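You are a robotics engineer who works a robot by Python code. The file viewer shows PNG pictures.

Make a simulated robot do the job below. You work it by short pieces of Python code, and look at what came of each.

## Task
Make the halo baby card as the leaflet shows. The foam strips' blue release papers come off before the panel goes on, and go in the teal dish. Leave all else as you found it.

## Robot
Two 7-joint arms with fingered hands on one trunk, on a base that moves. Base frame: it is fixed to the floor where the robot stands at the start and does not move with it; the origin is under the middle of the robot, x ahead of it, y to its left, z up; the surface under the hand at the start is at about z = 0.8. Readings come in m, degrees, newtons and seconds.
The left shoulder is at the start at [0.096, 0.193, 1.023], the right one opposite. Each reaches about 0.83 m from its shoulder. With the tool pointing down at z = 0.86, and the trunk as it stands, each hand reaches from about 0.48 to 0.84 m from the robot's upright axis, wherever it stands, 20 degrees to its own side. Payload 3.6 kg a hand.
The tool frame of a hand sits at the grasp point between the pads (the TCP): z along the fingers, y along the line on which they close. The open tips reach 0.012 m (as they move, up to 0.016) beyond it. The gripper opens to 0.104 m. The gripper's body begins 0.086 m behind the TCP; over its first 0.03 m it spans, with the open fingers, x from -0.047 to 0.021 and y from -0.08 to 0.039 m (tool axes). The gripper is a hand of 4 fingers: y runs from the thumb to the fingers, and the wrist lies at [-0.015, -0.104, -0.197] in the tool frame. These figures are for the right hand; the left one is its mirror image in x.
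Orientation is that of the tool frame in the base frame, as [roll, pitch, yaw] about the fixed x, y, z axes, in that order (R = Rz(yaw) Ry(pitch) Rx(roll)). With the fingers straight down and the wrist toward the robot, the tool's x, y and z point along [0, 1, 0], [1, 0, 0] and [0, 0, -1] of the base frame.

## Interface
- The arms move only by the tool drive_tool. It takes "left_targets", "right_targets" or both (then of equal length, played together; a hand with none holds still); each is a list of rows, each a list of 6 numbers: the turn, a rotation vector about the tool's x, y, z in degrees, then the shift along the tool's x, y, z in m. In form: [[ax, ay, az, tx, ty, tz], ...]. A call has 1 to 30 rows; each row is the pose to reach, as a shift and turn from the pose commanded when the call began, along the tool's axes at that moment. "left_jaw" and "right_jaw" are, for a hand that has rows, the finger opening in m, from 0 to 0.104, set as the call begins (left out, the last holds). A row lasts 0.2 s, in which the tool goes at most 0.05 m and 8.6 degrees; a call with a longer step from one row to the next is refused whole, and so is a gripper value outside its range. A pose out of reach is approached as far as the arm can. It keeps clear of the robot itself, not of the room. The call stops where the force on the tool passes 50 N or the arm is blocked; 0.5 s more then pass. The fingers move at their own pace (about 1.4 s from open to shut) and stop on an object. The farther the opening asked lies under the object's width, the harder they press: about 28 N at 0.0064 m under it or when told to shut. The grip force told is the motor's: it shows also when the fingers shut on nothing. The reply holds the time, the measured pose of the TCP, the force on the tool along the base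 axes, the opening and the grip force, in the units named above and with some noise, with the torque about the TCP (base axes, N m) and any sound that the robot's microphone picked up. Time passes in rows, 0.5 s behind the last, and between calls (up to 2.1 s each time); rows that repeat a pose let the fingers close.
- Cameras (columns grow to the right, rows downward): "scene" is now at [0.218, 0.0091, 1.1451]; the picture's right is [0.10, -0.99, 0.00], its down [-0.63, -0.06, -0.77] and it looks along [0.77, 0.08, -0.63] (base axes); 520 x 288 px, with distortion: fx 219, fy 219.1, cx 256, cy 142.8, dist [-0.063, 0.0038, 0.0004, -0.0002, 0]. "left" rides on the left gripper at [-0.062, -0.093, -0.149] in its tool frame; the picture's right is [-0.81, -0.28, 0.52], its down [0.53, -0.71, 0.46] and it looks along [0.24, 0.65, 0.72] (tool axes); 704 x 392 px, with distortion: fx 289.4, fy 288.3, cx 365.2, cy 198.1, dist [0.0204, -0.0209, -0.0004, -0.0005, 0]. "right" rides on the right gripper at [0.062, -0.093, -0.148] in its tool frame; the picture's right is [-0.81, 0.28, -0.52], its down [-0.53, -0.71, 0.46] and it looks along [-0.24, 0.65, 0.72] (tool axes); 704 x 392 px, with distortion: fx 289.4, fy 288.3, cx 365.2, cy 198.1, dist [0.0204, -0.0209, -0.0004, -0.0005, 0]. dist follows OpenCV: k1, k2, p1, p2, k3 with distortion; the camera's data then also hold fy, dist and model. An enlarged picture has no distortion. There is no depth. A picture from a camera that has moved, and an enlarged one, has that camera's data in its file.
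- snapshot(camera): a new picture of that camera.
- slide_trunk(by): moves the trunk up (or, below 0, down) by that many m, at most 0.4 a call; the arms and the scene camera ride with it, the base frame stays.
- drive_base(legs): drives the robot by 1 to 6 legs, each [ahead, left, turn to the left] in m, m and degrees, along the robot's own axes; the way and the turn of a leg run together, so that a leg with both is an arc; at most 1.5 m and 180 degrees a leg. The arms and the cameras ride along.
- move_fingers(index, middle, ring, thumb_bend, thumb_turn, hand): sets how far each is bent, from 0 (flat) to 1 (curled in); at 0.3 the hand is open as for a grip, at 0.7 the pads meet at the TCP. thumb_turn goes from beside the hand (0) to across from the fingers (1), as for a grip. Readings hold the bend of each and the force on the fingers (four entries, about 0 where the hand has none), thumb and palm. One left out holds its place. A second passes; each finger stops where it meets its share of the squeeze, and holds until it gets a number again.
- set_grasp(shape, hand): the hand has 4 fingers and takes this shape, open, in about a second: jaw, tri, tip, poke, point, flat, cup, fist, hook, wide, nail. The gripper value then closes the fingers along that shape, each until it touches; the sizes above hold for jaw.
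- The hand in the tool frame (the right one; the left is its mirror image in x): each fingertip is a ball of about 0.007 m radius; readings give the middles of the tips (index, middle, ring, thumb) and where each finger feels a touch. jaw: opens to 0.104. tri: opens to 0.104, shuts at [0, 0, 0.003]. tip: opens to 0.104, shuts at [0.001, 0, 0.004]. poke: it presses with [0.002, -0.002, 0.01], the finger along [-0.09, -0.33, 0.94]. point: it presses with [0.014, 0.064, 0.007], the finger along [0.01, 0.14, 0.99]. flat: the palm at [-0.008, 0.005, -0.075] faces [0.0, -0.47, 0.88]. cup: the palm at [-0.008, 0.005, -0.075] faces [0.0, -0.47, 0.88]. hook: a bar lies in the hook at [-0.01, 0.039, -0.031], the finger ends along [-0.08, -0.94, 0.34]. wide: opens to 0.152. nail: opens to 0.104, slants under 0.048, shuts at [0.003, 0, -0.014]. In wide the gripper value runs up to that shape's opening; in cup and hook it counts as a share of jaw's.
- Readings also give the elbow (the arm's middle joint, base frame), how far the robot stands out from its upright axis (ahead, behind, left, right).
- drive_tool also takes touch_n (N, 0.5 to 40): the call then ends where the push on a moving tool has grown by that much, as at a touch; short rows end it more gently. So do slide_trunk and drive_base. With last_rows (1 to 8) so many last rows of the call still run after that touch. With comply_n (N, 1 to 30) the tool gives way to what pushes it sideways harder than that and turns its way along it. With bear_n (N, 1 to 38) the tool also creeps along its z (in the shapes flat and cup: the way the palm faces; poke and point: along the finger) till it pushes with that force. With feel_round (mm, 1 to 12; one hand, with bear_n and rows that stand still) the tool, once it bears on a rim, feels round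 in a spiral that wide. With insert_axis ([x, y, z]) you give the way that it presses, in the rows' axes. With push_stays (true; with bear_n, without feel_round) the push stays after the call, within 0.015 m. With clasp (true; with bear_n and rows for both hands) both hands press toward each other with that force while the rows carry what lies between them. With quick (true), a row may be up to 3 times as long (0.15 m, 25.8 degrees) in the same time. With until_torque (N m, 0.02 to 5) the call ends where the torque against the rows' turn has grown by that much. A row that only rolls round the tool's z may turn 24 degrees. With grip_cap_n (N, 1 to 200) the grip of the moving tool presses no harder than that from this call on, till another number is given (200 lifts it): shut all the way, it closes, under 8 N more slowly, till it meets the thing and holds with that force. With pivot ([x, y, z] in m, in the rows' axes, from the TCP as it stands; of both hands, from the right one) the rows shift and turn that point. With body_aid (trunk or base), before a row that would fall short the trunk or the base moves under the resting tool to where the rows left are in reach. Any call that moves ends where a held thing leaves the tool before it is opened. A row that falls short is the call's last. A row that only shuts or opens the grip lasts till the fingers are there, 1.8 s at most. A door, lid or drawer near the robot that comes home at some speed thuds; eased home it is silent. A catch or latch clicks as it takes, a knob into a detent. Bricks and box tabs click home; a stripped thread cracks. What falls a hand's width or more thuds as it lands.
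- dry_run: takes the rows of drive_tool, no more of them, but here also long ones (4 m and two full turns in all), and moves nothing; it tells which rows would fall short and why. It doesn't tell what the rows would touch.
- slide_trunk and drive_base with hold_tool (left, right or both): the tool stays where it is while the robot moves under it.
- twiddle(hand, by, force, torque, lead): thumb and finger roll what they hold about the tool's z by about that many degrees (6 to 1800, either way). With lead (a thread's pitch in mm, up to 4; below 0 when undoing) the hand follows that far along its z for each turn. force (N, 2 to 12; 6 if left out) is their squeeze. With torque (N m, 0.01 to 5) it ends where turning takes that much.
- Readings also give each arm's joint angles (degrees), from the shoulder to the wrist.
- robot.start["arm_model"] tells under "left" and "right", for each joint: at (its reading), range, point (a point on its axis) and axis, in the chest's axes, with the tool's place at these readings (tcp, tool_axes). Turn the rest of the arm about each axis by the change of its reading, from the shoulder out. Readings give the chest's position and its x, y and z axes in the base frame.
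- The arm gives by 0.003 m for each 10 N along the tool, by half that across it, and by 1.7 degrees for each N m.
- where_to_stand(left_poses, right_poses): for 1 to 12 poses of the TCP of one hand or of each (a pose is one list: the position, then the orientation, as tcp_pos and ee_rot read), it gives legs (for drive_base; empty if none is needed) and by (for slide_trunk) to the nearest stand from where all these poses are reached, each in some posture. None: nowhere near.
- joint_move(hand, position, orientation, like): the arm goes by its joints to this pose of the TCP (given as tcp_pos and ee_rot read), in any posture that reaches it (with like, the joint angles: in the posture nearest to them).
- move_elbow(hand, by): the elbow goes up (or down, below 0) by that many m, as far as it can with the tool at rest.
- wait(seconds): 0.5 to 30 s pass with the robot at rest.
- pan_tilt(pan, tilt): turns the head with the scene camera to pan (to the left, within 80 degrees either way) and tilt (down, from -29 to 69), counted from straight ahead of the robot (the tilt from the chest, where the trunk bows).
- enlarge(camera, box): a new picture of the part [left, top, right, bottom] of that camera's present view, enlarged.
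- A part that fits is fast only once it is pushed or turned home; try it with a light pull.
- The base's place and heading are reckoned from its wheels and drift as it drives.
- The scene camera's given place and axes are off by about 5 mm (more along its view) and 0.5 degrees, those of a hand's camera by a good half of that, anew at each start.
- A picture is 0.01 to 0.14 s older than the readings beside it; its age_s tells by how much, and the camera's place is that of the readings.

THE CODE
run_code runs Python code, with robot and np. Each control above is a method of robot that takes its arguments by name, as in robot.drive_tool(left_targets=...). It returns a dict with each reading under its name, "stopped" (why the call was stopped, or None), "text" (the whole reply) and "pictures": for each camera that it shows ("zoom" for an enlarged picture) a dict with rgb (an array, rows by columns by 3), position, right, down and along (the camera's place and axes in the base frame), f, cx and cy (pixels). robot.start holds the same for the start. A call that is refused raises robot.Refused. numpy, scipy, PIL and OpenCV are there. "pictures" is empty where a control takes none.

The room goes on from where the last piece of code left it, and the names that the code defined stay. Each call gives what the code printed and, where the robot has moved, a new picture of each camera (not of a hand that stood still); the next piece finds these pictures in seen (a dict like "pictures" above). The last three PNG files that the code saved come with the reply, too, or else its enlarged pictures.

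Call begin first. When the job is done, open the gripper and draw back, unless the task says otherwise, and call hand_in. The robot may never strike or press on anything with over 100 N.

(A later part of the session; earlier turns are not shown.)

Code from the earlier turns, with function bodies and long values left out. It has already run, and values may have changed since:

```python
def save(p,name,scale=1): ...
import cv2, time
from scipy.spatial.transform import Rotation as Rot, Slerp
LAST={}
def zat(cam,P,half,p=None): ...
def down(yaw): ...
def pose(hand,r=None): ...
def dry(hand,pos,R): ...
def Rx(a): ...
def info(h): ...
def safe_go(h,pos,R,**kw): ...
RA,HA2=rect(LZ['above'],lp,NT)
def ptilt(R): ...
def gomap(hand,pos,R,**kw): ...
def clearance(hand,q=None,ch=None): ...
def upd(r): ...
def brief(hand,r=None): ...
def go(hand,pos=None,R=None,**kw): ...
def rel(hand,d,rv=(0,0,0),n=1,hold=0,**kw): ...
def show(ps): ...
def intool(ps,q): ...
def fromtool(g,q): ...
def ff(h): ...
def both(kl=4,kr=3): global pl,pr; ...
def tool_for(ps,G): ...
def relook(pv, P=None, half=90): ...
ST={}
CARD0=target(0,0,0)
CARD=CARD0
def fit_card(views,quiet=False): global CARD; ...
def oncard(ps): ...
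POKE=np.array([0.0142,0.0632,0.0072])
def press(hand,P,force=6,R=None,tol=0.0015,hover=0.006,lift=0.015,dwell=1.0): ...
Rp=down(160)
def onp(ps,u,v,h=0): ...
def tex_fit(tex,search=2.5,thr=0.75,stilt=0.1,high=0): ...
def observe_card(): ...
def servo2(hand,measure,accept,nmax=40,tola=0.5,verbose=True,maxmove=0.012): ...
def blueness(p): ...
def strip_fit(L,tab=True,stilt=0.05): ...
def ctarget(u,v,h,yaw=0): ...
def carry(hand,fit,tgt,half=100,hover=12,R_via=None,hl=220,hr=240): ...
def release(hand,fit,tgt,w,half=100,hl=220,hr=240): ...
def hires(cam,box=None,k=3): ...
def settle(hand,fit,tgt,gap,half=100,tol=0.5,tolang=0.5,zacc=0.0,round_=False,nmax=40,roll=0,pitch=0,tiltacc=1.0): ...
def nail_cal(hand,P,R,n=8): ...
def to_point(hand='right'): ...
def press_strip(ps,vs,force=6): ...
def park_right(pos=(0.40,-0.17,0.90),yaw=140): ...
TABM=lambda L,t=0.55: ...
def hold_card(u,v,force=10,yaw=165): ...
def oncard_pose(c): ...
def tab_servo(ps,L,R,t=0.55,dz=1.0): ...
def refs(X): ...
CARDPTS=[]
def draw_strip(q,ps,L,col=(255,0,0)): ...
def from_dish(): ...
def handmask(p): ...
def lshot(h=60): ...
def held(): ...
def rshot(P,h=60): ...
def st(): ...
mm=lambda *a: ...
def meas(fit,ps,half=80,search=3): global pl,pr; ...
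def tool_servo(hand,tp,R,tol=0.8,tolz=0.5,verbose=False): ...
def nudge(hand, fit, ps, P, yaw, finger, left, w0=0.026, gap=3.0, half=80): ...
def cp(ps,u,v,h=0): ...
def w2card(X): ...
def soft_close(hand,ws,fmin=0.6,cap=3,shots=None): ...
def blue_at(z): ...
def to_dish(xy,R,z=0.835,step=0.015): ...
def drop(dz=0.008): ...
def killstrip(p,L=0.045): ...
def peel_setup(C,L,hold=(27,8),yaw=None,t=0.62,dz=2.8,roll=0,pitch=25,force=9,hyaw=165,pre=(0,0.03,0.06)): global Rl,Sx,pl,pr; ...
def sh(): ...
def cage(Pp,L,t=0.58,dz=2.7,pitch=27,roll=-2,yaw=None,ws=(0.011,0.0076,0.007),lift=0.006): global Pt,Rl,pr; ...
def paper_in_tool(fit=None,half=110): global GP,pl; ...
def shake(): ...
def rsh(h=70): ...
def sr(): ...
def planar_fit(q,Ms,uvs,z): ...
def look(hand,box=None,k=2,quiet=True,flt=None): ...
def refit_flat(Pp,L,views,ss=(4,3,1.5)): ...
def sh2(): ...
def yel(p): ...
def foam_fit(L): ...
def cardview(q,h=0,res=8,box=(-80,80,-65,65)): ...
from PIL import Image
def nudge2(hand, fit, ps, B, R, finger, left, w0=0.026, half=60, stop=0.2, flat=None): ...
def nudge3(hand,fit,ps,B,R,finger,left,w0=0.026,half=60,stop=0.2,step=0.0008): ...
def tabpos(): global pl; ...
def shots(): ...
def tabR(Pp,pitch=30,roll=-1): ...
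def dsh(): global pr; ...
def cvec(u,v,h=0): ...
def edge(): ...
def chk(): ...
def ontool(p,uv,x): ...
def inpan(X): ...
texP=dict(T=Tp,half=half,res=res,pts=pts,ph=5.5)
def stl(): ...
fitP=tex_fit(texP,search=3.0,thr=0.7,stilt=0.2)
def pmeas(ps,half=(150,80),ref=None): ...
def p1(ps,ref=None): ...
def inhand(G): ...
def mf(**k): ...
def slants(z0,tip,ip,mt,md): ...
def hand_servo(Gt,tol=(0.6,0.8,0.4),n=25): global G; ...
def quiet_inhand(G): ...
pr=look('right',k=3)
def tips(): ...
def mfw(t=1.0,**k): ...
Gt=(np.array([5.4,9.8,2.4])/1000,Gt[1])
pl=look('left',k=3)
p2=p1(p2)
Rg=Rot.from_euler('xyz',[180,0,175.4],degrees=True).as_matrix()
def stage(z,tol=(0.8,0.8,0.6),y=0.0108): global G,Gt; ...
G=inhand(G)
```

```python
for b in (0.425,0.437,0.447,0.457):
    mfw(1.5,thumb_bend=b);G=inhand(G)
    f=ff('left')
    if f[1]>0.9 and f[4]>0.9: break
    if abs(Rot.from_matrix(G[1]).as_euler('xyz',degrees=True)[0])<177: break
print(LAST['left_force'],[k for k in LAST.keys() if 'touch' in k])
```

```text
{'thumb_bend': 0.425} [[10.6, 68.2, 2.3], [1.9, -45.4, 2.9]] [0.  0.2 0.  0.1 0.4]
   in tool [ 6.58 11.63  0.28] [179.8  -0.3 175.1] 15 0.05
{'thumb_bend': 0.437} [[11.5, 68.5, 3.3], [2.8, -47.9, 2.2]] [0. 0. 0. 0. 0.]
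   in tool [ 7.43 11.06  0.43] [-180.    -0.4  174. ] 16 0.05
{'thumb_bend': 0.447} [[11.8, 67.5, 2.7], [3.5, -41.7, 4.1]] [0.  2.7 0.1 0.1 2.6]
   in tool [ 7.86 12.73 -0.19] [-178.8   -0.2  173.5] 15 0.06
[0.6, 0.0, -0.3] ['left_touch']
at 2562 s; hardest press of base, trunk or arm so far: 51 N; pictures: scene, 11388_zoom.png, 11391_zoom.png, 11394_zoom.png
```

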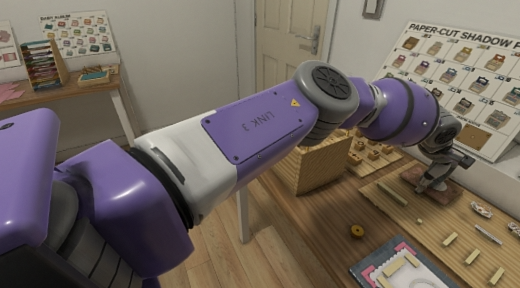

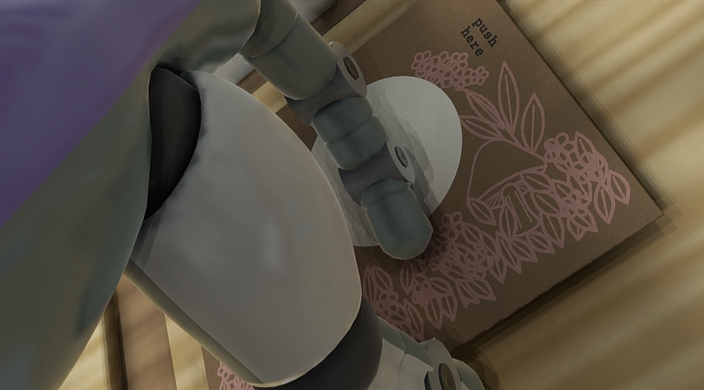

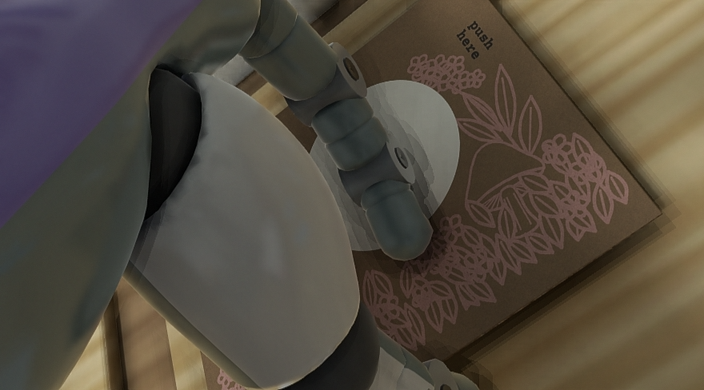

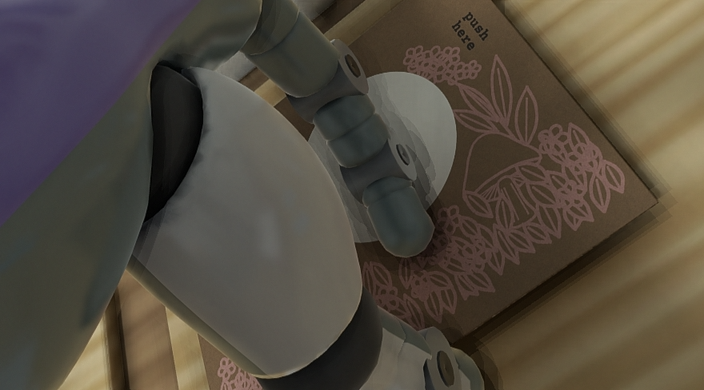

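```python
print(LAST['left_touch'])
def chk():
    global G
    f=ff('left');print(pose('left')[0],f,LAST['stopped']);G=inhand(G)
    if f[1]<0.4 or f[4]<0.4: raise RuntimeError('grip lost')
upd(robot.wait(seconds=1.5));chk()
rel('left',[0,0,0.004],n=2);chk()
rel('left',[0.003,0.003,0.004],n=2);upd(robot.wait(seconds=3));chk()
for d in ([0,0,0.008],[0,0,-0.008],[0.004,0.008,0.002],[0,-0.016,0],[-0.008,0.008,0.006],[0.004,0,-0.008]):
    rel('left',d,n=1)
chk();upd(robot.wait(seconds=8));chk()
```

```text
[None, [0.0103, 0.0635, -0.0001], None, [0.003, -0.0358, 0.0022]]
[0.6639 0.1259 0.817 ] [0.  2.6 0.  0.  2.6 0. ] None
   in tool [ 7.87 12.73 -0.22] [-178.8   -0.2  173.5] 15 0.05
[0.6654 0.1255 0.8229] [0.  2.6 0.  0.  2.5 0. ] None
   in tool [ 7.88 12.73 -0.19] [-178.8    0.5  173.6] 15 0.06
[0.6685 0.1282 0.824 ] [0.  2.6 0.  0.  2.6 0. ] None
   in tool [ 7.88 12.74 -0.21] [-178.8    0.6  173.6] 15 0.05
[0.668  0.1271 0.8252] [0.  2.5 0.  0.  2.6 0.1] None
   in tool [ 7.85 12.77 -0.26] [-178.8    0.7  173.6] 15 0.05
[0.6679 0.1273 0.8254] [0.  2.5 0.1 0.  2.7 0. ] None
   in tool [ 7.85 12.76 -0.27] [-178.8    0.7  173.6] 15 0.05
at 2580 s; hardest press of base, trunk or arm so far: 51 N; pictures: scene, left, 11402_zoom.png, 11409_zoom.png, 11411_zoom.png
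```

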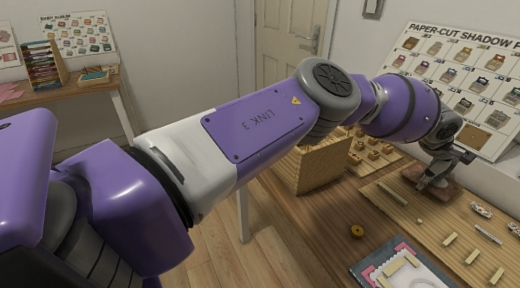

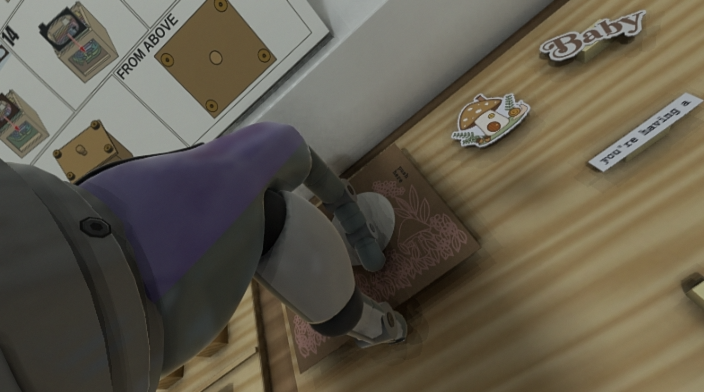

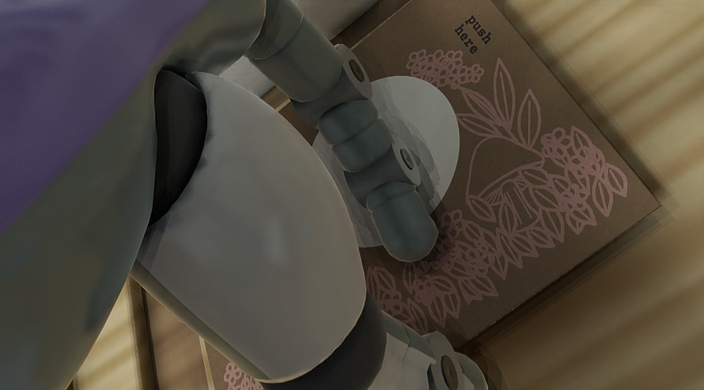

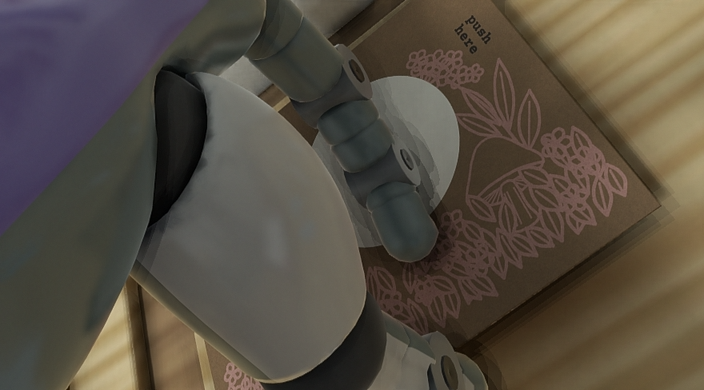

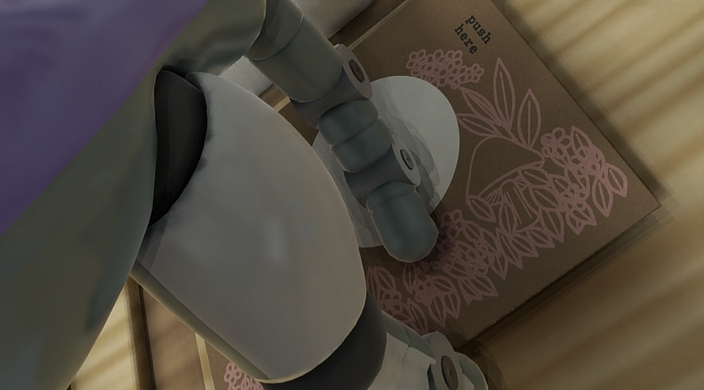

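```python
rel('left',[0,0,0.016],n=6);chk()
tp,R=tool_for(ctarget(0,0,30,0),G);R=down(Rot.from_matrix(R).as_euler('xyz',degrees=True)[2]);print(tp)
print(dry('left',tp,R).split('\n')[0])
p0=pose('left')[0]
for s in (0.33,0.66,1.0):
    gomap('left',p0+(tp-p0)*s,R,step=0.012);chk()
info('left');print(clearance('left'))
```

```text
[0.6678 0.1281 0.8403] [0.  2.6 0.  0.  2.6 0.1] None
   in tool [ 7.85 12.77 -0.28] [-178.8    0.7  173.6] 15 0.05
[0.3657 0.0173 0.8414]
every row is in reach
[0.5691 0.0915 0.8436] [0.1 2.5 0.1 0.  2.5 0. ] None
   in tool [ 7.86 12.79 -0.35] [-178.7    0.9  173.6] 15 0.05
[0.4676 0.0544 0.8422] [0.  2.6 0.  0.  2.5 0. ] None
   in tool [ 7.85 12.79 -0.43] [-178.7    1.1  173.6] 15 0.05
[0.3648 0.017  0.8439] [0.1 2.5 0.  0.1 2.5 0.1] None
   in tool [ 7.85 12.84 -0.47] [-178.7    1.2  173.6] 14 0.04
left [143.0, 28.6, -118.1, 130.2, 51.0, -66.2, 100.4] elbow [0.2705, 0.3224, 1.1603] chest [-0.0202, -0.0005, 1.0915]
0.13420654387490585
at 2588 s; hardest press of base, trunk or arm so far: 51 N; pictures: scene, left, 11417_zoom.png, 11419_zoom.png, 11421_zoom.png
```

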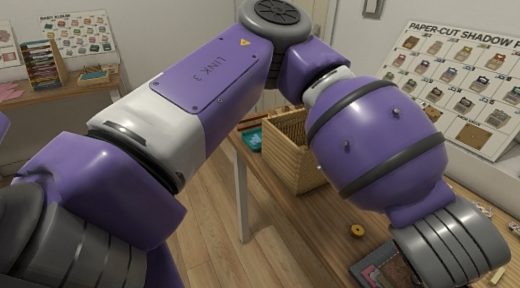

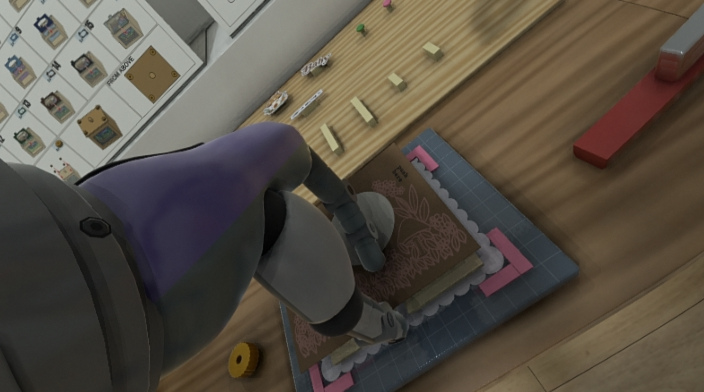

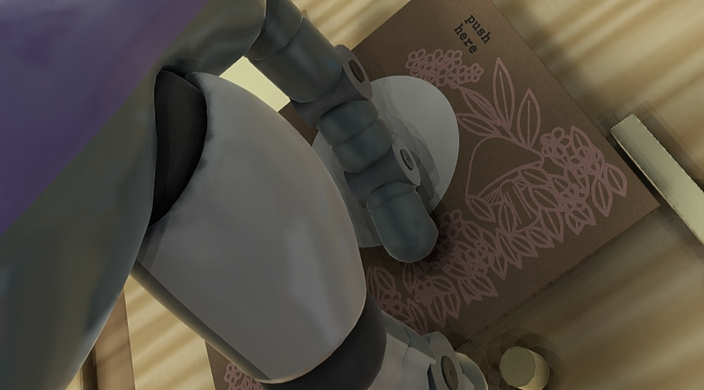

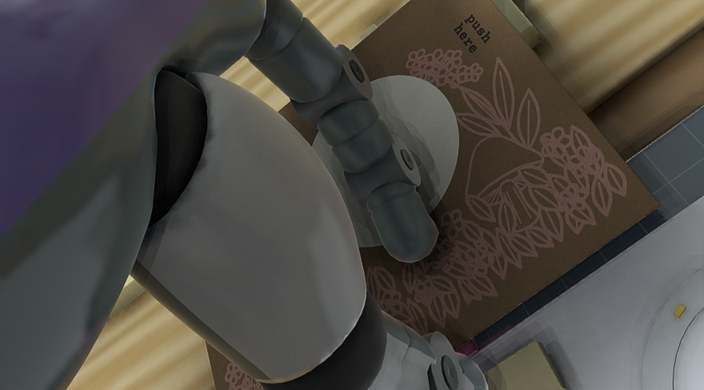

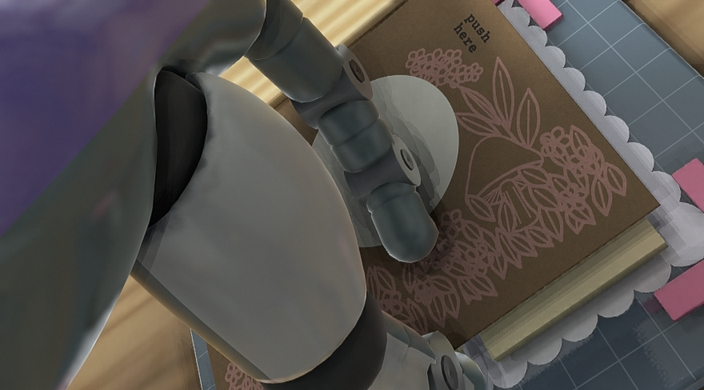

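```python
both(3,3);fit_card([pl,pr]);ps=fromtool(G,pl);ps=p1(ps,ref=1)
vs=[relook(pl,ps[0],150),relook(pr,ps[0],150)];p2,n,e=fitP(vs,ps);p2,n,e=fitP(vs,p2,1.5);print(oncard(p2),ptilt(p2[1]),n,e)
save(vs[0],'a0.png');save(vs[1],'a1.png');chk()
```

```text
card pos [0.3799 0.0216 0.8111] card [0.51 0.02] z-card -0.07 yaw-card 0.07 tilt [-0.1  0.1] 21 0.19
   panel [-1.02  0.45 30.54] -0.13 [1.24 1.22] 14 0.05 in tool [ 7.86 12.83 -0.48] [-178.7    1.2  173.6]
(array([-0.9606,  0.1874, 30.7519]), np.float64(-0.1024249128892949)) [1.3675 1.1036] 37 0.1387076301555652
[0.3648 0.017  0.8439] [0.1 2.5 0.  0.1 2.5 0.1] None
   in tool [ 7.85 12.83 -0.47] [-178.7    1.2  173.6] 14 0.04
at 2588 s; hardest press of base, trunk or arm so far: 51 N; pictures: a0.png, a1.png
```

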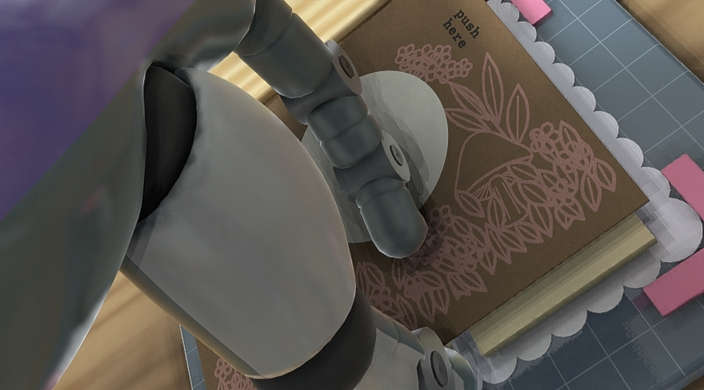

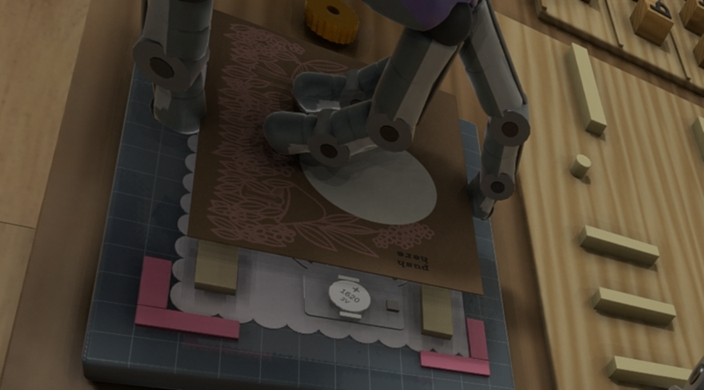

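```python
def pan_meas(tg):
    def m():
        global G
        q=look('left',k=3);pred=fromtool(G,q);vs=[relook(q,pred[0],150),relook(pr,pred[0],150)]
        ps,n,e=fitP(vs,pred)
        if n==0: raise RuntimeError('panel lost')
        G=intool(ps,q);ST['ps']=ps;ST['views']=vs
        return ps[0]-tg[0],np.degrees(Rot.from_matrix(ps[1]@tg[1].T).as_rotvec()),q
    return m
tg=ctarget(0,0,16,0);tg=(tg[0],tg[1]@Rx(0.6))
m=pan_meas(tg);e,a,_=m();print(e,a);rel('left',-e,-a,n=6);chk()
both(3,3);fit_card([pl,pr])
tg=ctarget(0,0,12.0,0);tg=(tg[0],tg[1]@Rx(0.6));m=pan_meas(tg)
servo2('left',m,lambda e,a,k:np.linalg.norm(e[:2])<0.5*(1+.03*k) and abs(e[2])<0.6 and abs(a[2])<0.3 and np.linalg.norm(a[:2])<0.7,tola=0.35,nmax=25)
print(oncard(ST['ps']),ptilt(ST['ps'][1]),ff('left'),LAST['left_touch']);save(ST['views'][0],'a0.png');save(ST['views'][1],'a1.png')
```

```text
[0.0003 0.0009 0.0147] [-1.4743 -0.2099 -0.1282]
[0.3656 0.0135 0.8283] [0.1 2.5 0.1 0.  2.5 0. ] None
   in tool [ 7.84 12.82 -0.48] [-178.7    1.2  173.6] 15 0.05
card pos [0.38   0.0217 0.8109] card [0.31 0.02] z-card -0.27 yaw-card 0.11 tilt [-0.2  0.2] 11 0.27
   0 [ 2.67 -1.12  4.14] [-0.47 -0.24 -0.2 ] [0.1 2.5] 0.2
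   1 [-0.41  0.14  1.35] [ 0.19 -0.04  0.25] [0.  2.5] 0.2
   2 [-0.02  0.24  0.49] [ 0.08 -0.08 -0.12] [0.  2.5] -1.1
servo ok after 2 [-0.02  0.24  0.49] [ 0.08 -0.08 -0.12]
(array([-0.0202,  0.2441, 12.4854]), np.float64(-0.12448624988335144)) [-0.2672  0.8496] [0.  2.5 0.1 0.  2.5 0. ] [None, [0.0112, 0.0632, 0.0006], None, [0.0024, -0.0362, 0.0021]]
at 2592 s; hardest press of base, trunk or arm so far: 51 N; pictures: scene, left, a0.png, a1.png
```

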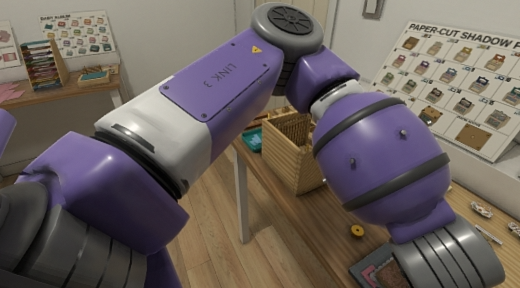

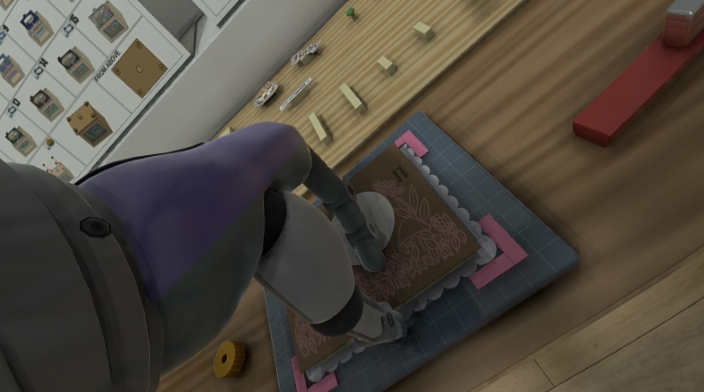

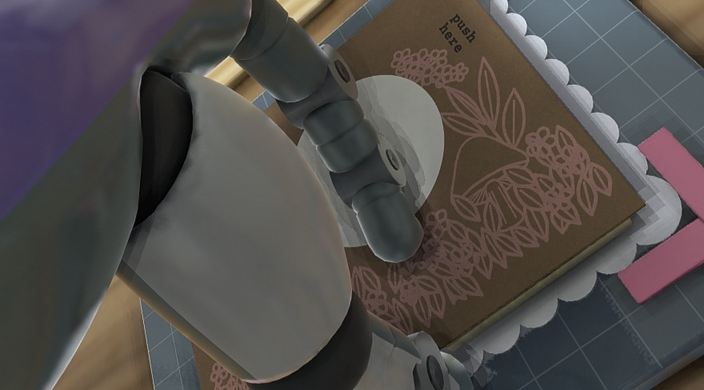

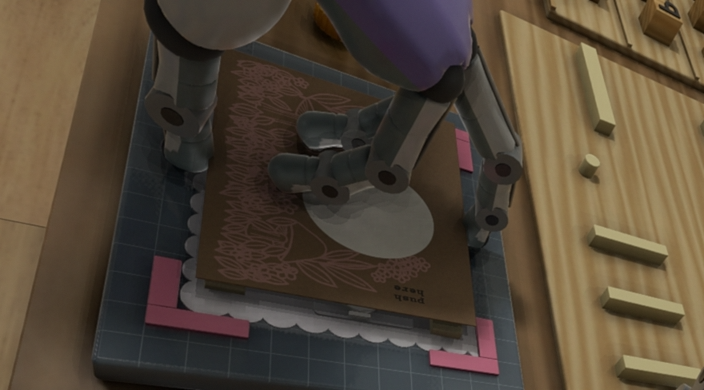

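```python
tg=ctarget(0,0,11.0,0);tg=(tg[0],tg[1]@Rx(0.6));m=pan_meas(tg)
servo2('left',m,lambda e,a,k:np.linalg.norm(e[:2])<0.5*(1+.03*k) and e[2]<0.3 and abs(a[2])<0.3 and np.linalg.norm(a[:2])<0.7,tola=0.35,nmax=25)
upd(robot.wait(seconds=1));brief('left')
print(oncard(ST['ps']),ptilt(ST['ps'][1]),ff('left'),LAST['left_touch']);save(ST['views'][0],'a0.png')
c,Rq=pose('left');save(zat('right',c+Rq@np.array([0.003,-0.042,0.008]),40),'a1.png');save(zat('right',c+Rq@np.array([0.011,0.067,0.008]),40),'a2.png')
```

```text
0 [-0.01  0.21  1.53] [ 0.08 -0.07 -0.12] [0.  2.5] -1.1
   1 [0.   0.04 1.22] [ 0.25 -0.07 -0.2 ] [0.1 2.6] 0.2
   2 [ 0.12 -0.06  0.18] [-0.3   0.24 -0.19] [0.1 2.5] -0.2
servo ok after 2 [ 0.12 -0.06  0.18] [-0.3   0.24 -0.19]
left t=2593.5 pos=[0.3664, 0.0164, 0.8233] rot=[-179.2, -1.1, 76.1] F=[-0.24, -0.01, 0.03] w=0.0214 gf=2.8 ff=[0.0, 2.6, 0.0, 0.0, 2.5, 0.0]
(array([ 0.1218, -0.0615, 11.1851]), np.float64(-0.18874507737456447)) [0.1523 0.5772] [0.  2.6 0.  0.  2.5 0. ] [None, [0.0113, 0.063, -0.0023], None, [0.003, -0.0358, 0.0017]]
at 2594 s; hardest press of base, trunk or arm so far: 51 N; pictures: scene, a0.png, a1.png, a2.png
```

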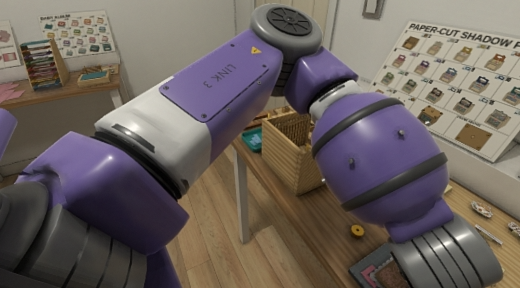

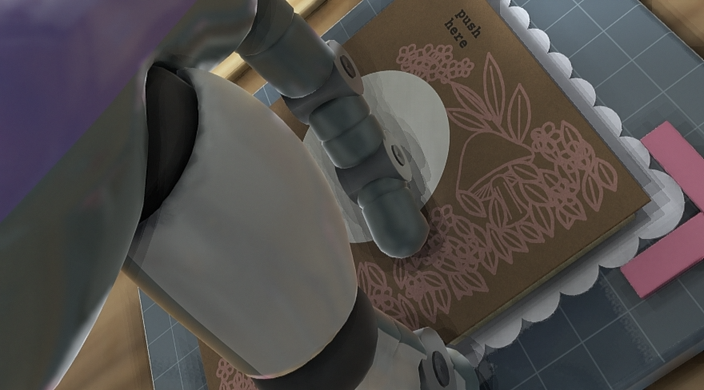

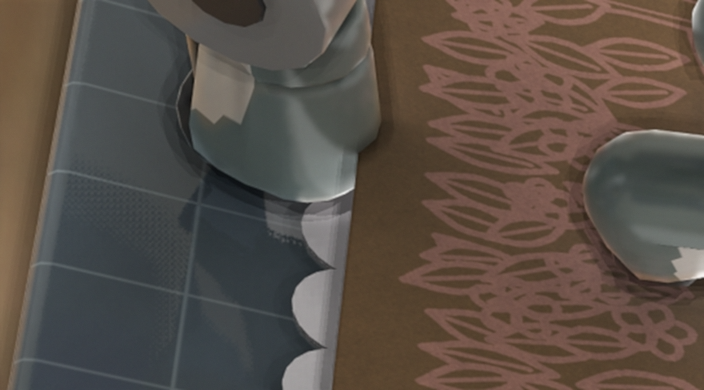

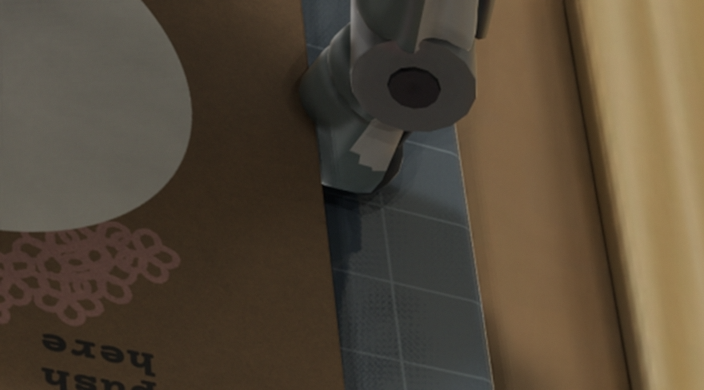

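```python
mfw(1.0,middle=0.21,thumb_bend=0.36);print(LAST['text'][-200:])
ps=ctarget(0,0,4.5,0);q=look('left',k=3);vs=[relook(q,ps[0],150),relook(pr,ps[0],150)]
p2,n,e=tex_fit(texP,search=8.0,thr=0.7,stilt=0.2)(vs,ps);p2,n,e=fitP(vs,p2,1.5);print(oncard(p2),ptilt(p2[1]),n,e,ff('left'))
save(vs[0],'a0.png');save(vs[1],'a1.png');PANc=p2
```

```text
{'middle': 0.21, 'thumb_bend': 0.36} [[10.5, 75.9, 0.6], [5.7, -50.6, 1.1]] [0.  0.1 0.  0.1 0. ]
.0208, -0.0, 1.093]
chest axes: [[0.8322, 0.0022, -0.5544], [-0.0027, 1.0, 0.0], [0.5544, 0.0015, 0.8323]]
head pan, tilt: [55.0, 35.0]
hardest press of base, trunk or arm so far: 51 N
stops so far: 1
(array([-0.1765,  0.3848,  4.9014]), np.float64(-0.6366139119682117)) [ 0.0681 -0.1469] 38 0.06014505695800665 [0.  0.1 0.  0.1 0.  0. ]
at 2596 s; hardest press of base, trunk or arm so far: 51 N; pictures: scene, left, a0.png, a1.png
```

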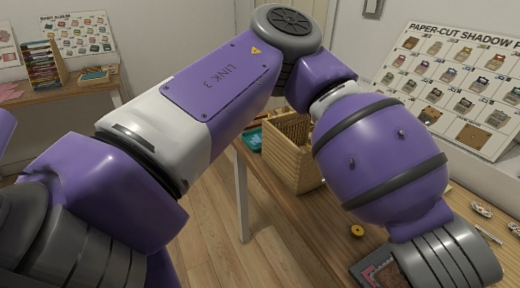

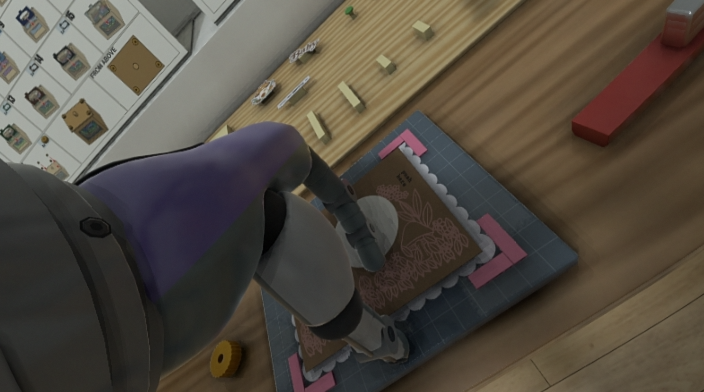

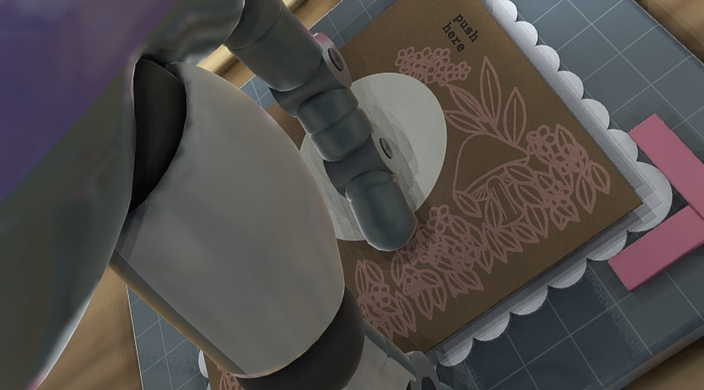

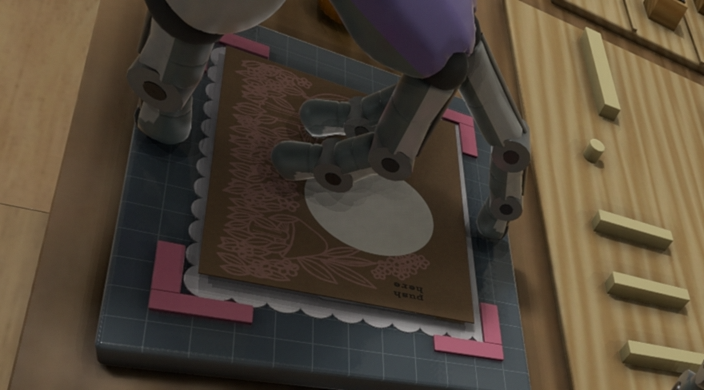

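```python
rel('left',[0,0,0.02],n=5);rel('left',[0,0,0.05],n=4);brief('left')
upd(robot.set_grasp(shape='jaw',hand='left'))
observe_card()
both(4,4);print(show(CARD));fit_card([pl,pr]);vs=[relook(pl,PANc[0],130),relook(pr,PANc[0],130)]
p2,n,e=fitP(vs,PANc);p2,n,e=fitP(vs,p2,1.5);print(oncard(p2),ptilt(p2[1]),n,e);PANc=p2
save(vs[0],'a0.png');save(vs[1],'a1.png')
```

```text
left t=2598.2 pos=[0.3662, 0.0158, 0.8954] rot=[-179.2, -1.1, 76.1] F=[0.4, -0.2, 1.0] w=0.0299 gf=0.2 ff=[0.0, 0.0, 0.0, 0.1, 0.0, 0.0]
left clearance 0.041
pos [0.38   0.0217 0.8109] card [0.31 0.02] z-card -0.27 yaw-card 0.11 tilt [-0.2  0.2]
card pos [0.3801 0.0219 0.8109] card [0.15 0.12] z-card -0.30 yaw-card 0.08 tilt [-0.3 -0. ] 21 0.23
(array([0.0692, 0.2945, 5.0061]), np.float64(-0.6388932559143816)) [-0.0174 -0.06  ] 70 0.13041128944504976
at 2631 s; hardest press of base, trunk or arm so far: 51 N; pictures: scene, left, a0.png, a1.png
```

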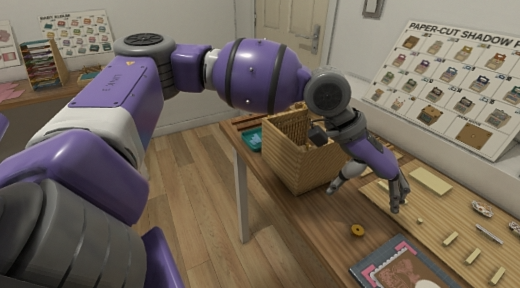

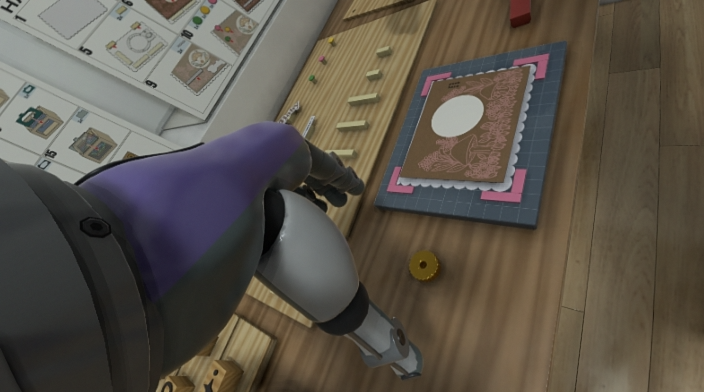

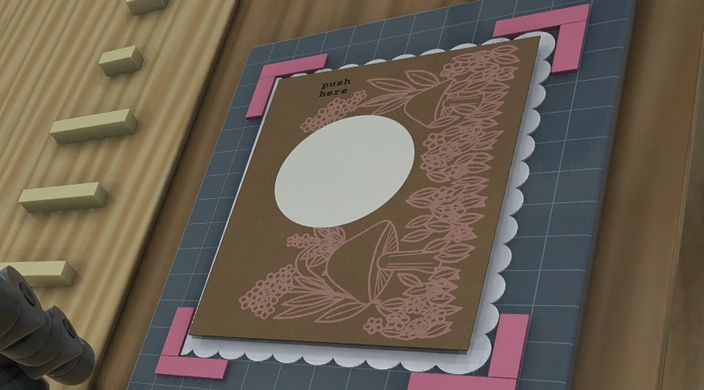

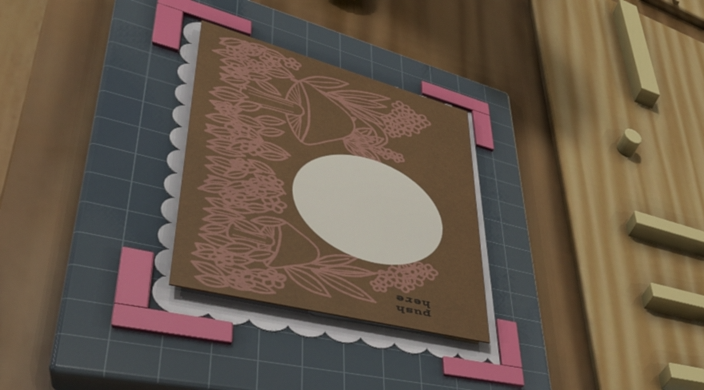

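```python
A=cardview(vs[0],5.0);B=cardview(vs[1],5.0)
print(type(RA),np.asarray(RA).shape)
RAa=np.asarray(RA)[:,:,:3].astype('uint8')
Image.fromarray(np.hstack([cv2.resize(RAa,None,fx=.6,fy=.6),cv2.resize(A.astype('uint8'),None,fx=.6,fy=.6)])).save('a0.png')
Image.fromarray(((RAa.astype(float)+B.astype(float)*1.3)/2).clip(0,255).astype('uint8')).save('a1.png')
print(Rot.from_matrix(Rp).as_euler('xyz',degrees=True),POKE)
```

```text
<class 'numpy.ndarray'> (1040, 1280, 3)
[180.   0. 160.] [0.0142 0.0632 0.0072]
at 2631 s; hardest press of base, trunk or arm so far: 51 N; pictures: a0.png, a1.png
```

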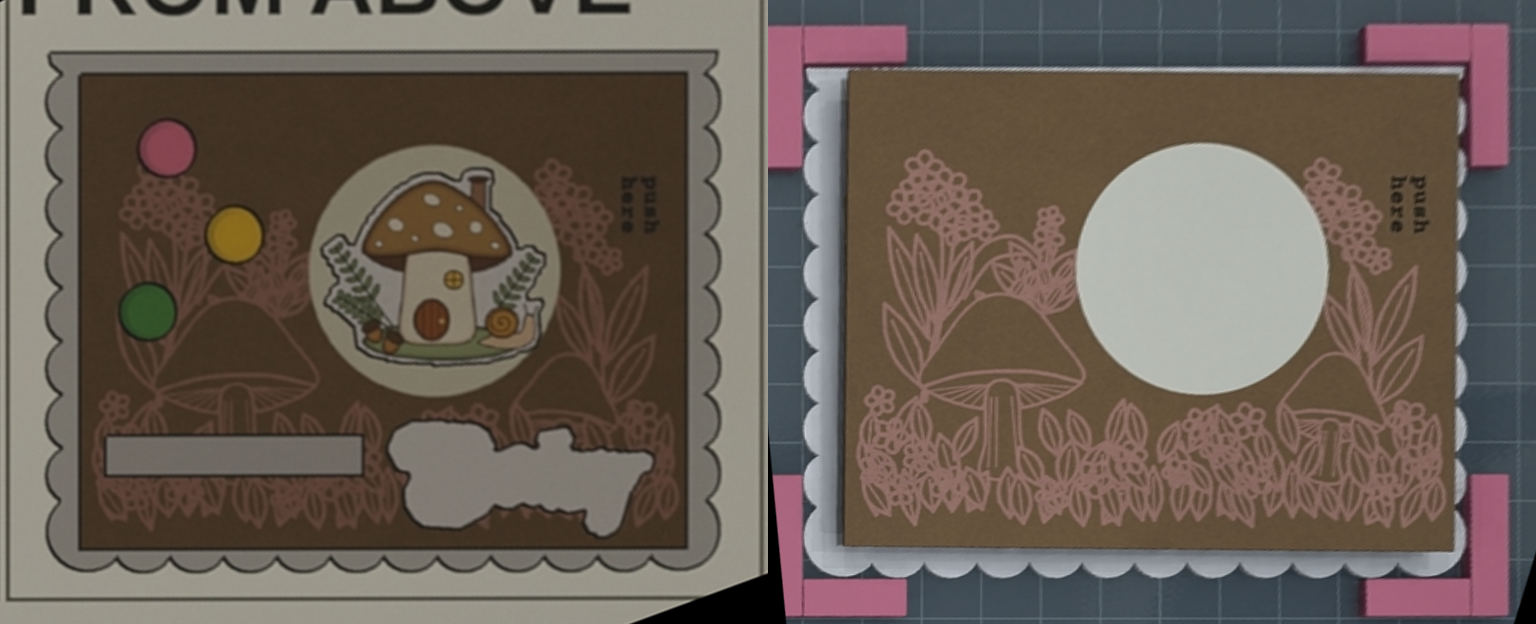

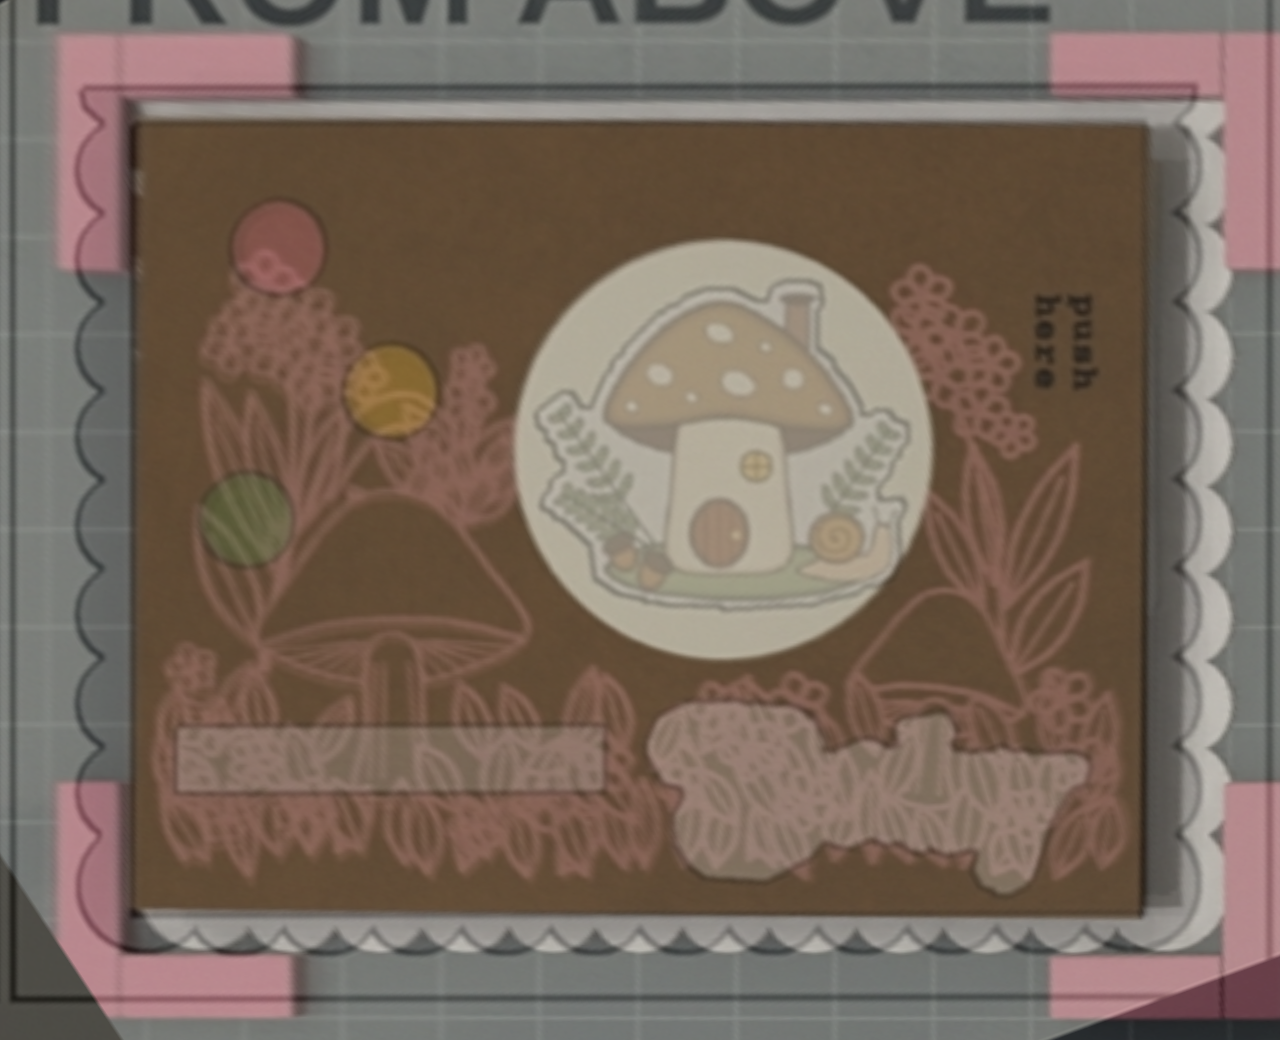

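```python
to_point()
P=onp(CARD,31.2,-40.7,5.0);tp=P-Rp@POKE+[0,0,0.04];safe_go('right',tp,Rp)
press('right',P,12,tol=0.0015,lift=0.015)
both(3,3);vs=[relook(pl,PANc[0],130),relook(pr,PANc[0],130)];fit_card([pl,pr]);p2,n,e=fitP(vs,PANc);print(oncard(p2),ptilt(p2[1]),n,e)
for u,v in [(-46,40.8),(-55.2,0.4),(-30.2,-41),(48.6,40.6)]:
    press('right',onp(CARD,u,v,5.0),12,tol=0.0015,lift=0.015)
rel('right',[0,0,0.02],n=2)
both(3,3);vs=[relook(pl,PANc[0],130),relook(pr,PANc[0],130)];fit_card([pl,pr]);p2,n,e=fitP(vs,PANc);print(oncard(p2),ptilt(p2[1]),n,e);PANc=p2
save(vs[0],'a0.png');save(vs[1],'a1.png')
```

```text
right t=2637.4 pos=[0.3283, -0.0713, 0.8628] rot=[-179.9, 0.1, 159.9] F=[0.4, -0.2, -0.2] w=0.0 gf=0.2 ff=[0.0, 0.0, 0.0, 0.0, 0.0, 0.1]
   err [ 0.0008 -0.0031 -0.0001]
servo ok after 0 [-0.9  -0.   -0.26] [ 0.13  0.06 -0.07]
  pressed [-0.48, -0.99, 10.14] [10.4  0. ] ['[[0.016, 0.0674, 0.0049], -, -, -]'] []
card pos [0.3798 0.0217 0.811 ] card [ 0.35 -0.15] z-card -0.18 yaw-card -0.03 tilt [-0.  0.] 27 0.3
(array([-0.0368,  0.5141,  4.7958]), np.float64(-0.5216414205018163)) [-0.0952 -0.0555] 38 0.0671834915309546
right t=2666.3 pos=[0.4206, -0.0039, 0.8309] rot=[179.9, 0.0, 159.9] F=[0.4, -0.6, 0.4] w=0.0 gf=0.1 ff=[0.1, 0.1, 0.0, 0.1, 0.0, 0.0]
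   err [ 0.0027 -0.0018  0.0016]
servo ok after 0 [ 0.73 -1.02  0.57] [ 0.25 -0.07 -0.18]
  pressed [-0.51, -2.18, 10.51] [9.3 0. ] ['[[0.0153, 0.0665, 0.0048], -, -, -]'] []
servo ok after 0 [-0.63 -0.62  0.37] [ 0.23  0.11 -0.13]
  pressed [-0.58, -2.8, 10.14] [9.9 0.1] ['[[0.0147, 0.0651, 0.005], -, -, -]'] []
right t=2692.6 pos=[0.3333, -0.0058, 0.8268] rot=[-180.0, -0.1, 159.8] F=[0.9, 0.9, -0.4] w=0.0001 gf=0.0 ff=[0.1, 0.1, 0.0, 0.1, 0.1, 0.0]
   err [-0.0014  0.0015 -0.0024]
servo ok after 0 [-1.39  0.09 -1.4 ] [ 0.02  0.18 -0.22]
  pressed [-0.43, -2.77, 10.73] [10.3  0.1] ['[[0.0151, 0.0671, 0.0048], -, -, -]'] []
servo ok after 0 [-0.43 -0.24 -1.09] [ 0.15  0.11 -0.26]
  pressed [-1.31, -0.9, 9.22] [9.5 0.1] ['[[0.0167, 0.0659, 0.0057], -, -, -]'] []
card pos [0.3802 0.0222 0.811 ] card [-0.18  0.24] z-card -0.18 yaw-card 0.22 tilt [-0.1 -0. ] 28 0.31
(array([-0.7487,  0.7095,  4.8297]), np.float64(-0.6550427597715389)) [ 0.0055 -0.0559] 70 0.13061913100712275
at 2735 s; hardest press of base, trunk or arm so far: 51 N; pictures: scene, right, a0.png, a1.png
```

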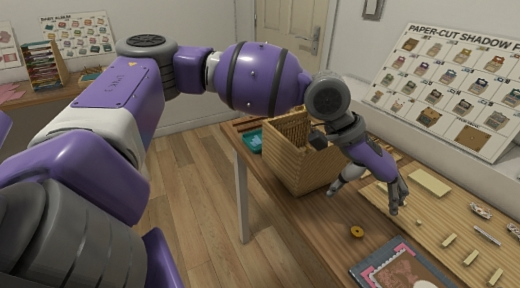

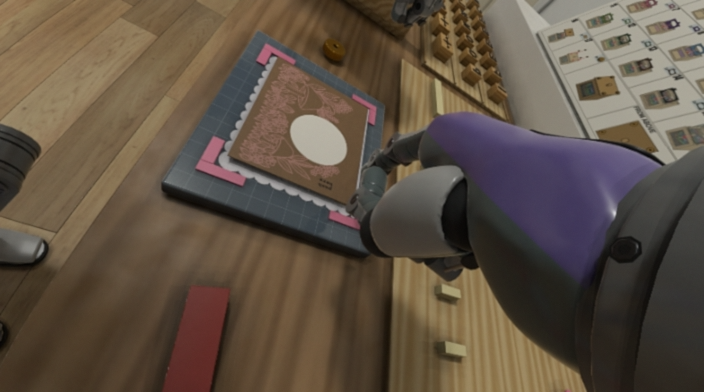

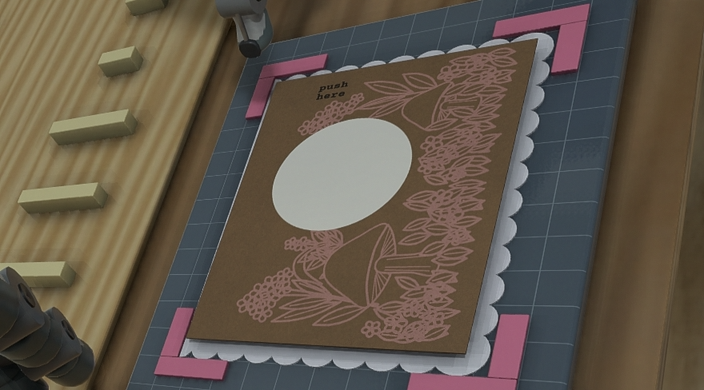

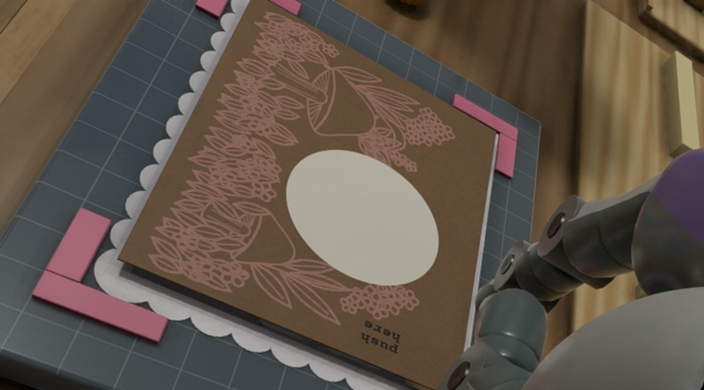

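```python
print(len(CARDPTS));print(np.array([CARD0[1].T@(m_['X']-CARD0[0]) for m_ in CARDPTS]).round(4)[:,:2]*1000)
vs=[relook(pl,PANc[0],130),relook(pr,PANc[0],130)]
A=cardview(vs[0],0);B=cardview(vs[1],0)
def gridd(A):
    A=A.astype('uint8').copy()
    for u in (-70,70): cv2.line(A,(int((u+80)*8),0),(int((u+80)*8),1040),(255,0,0),1)
    for v in (-54,54): cv2.line(A,(0,int((65-v)*8)),(1280,int((65-v)*8)),(255,0,0),1)
    return A
Image.fromarray(gridd(A)).save('a0.png');Image.fromarray(gridd(B)).save('a1.png')
```

```text
29
[[-67.1  49.6]
 [-67.2  38.5]
 [-67.1  27.3]
 [-67.   16.2]
 [-67.    5.1]
 [-67.   -6. ]
 [-67.  -17.2]
 [-67.  -28.3]
 [-67.3 -39.3]
 [ 67.   49.7]
 [ 67.1  38.6]
 [ 67.2  27.5]
 [ 67.1  16.3]
 [ 67.2   5.2]
 [ 67.1  -5.9]
 [ 67.2 -17. ]
 [ 67.1 -28.2]
 [ 67.4 -39.3]
 [-55.8 -51.2]
 [-44.5 -51.2]
 [-33.4 -51.1]
 [-22.3 -51.2]
 [-11.1 -51.2]
 [  0.1 -51.2]
 [ 11.2 -51.1]
 [ 22.4 -51.3]
 [ 33.5 -51.2]
 [ 44.6 -51.2]
 [ 55.7 -51.1]]
at 2737 s; hardest press of base, trunk or arm so far: 51 N; pictures: a0.png, a1.png
```

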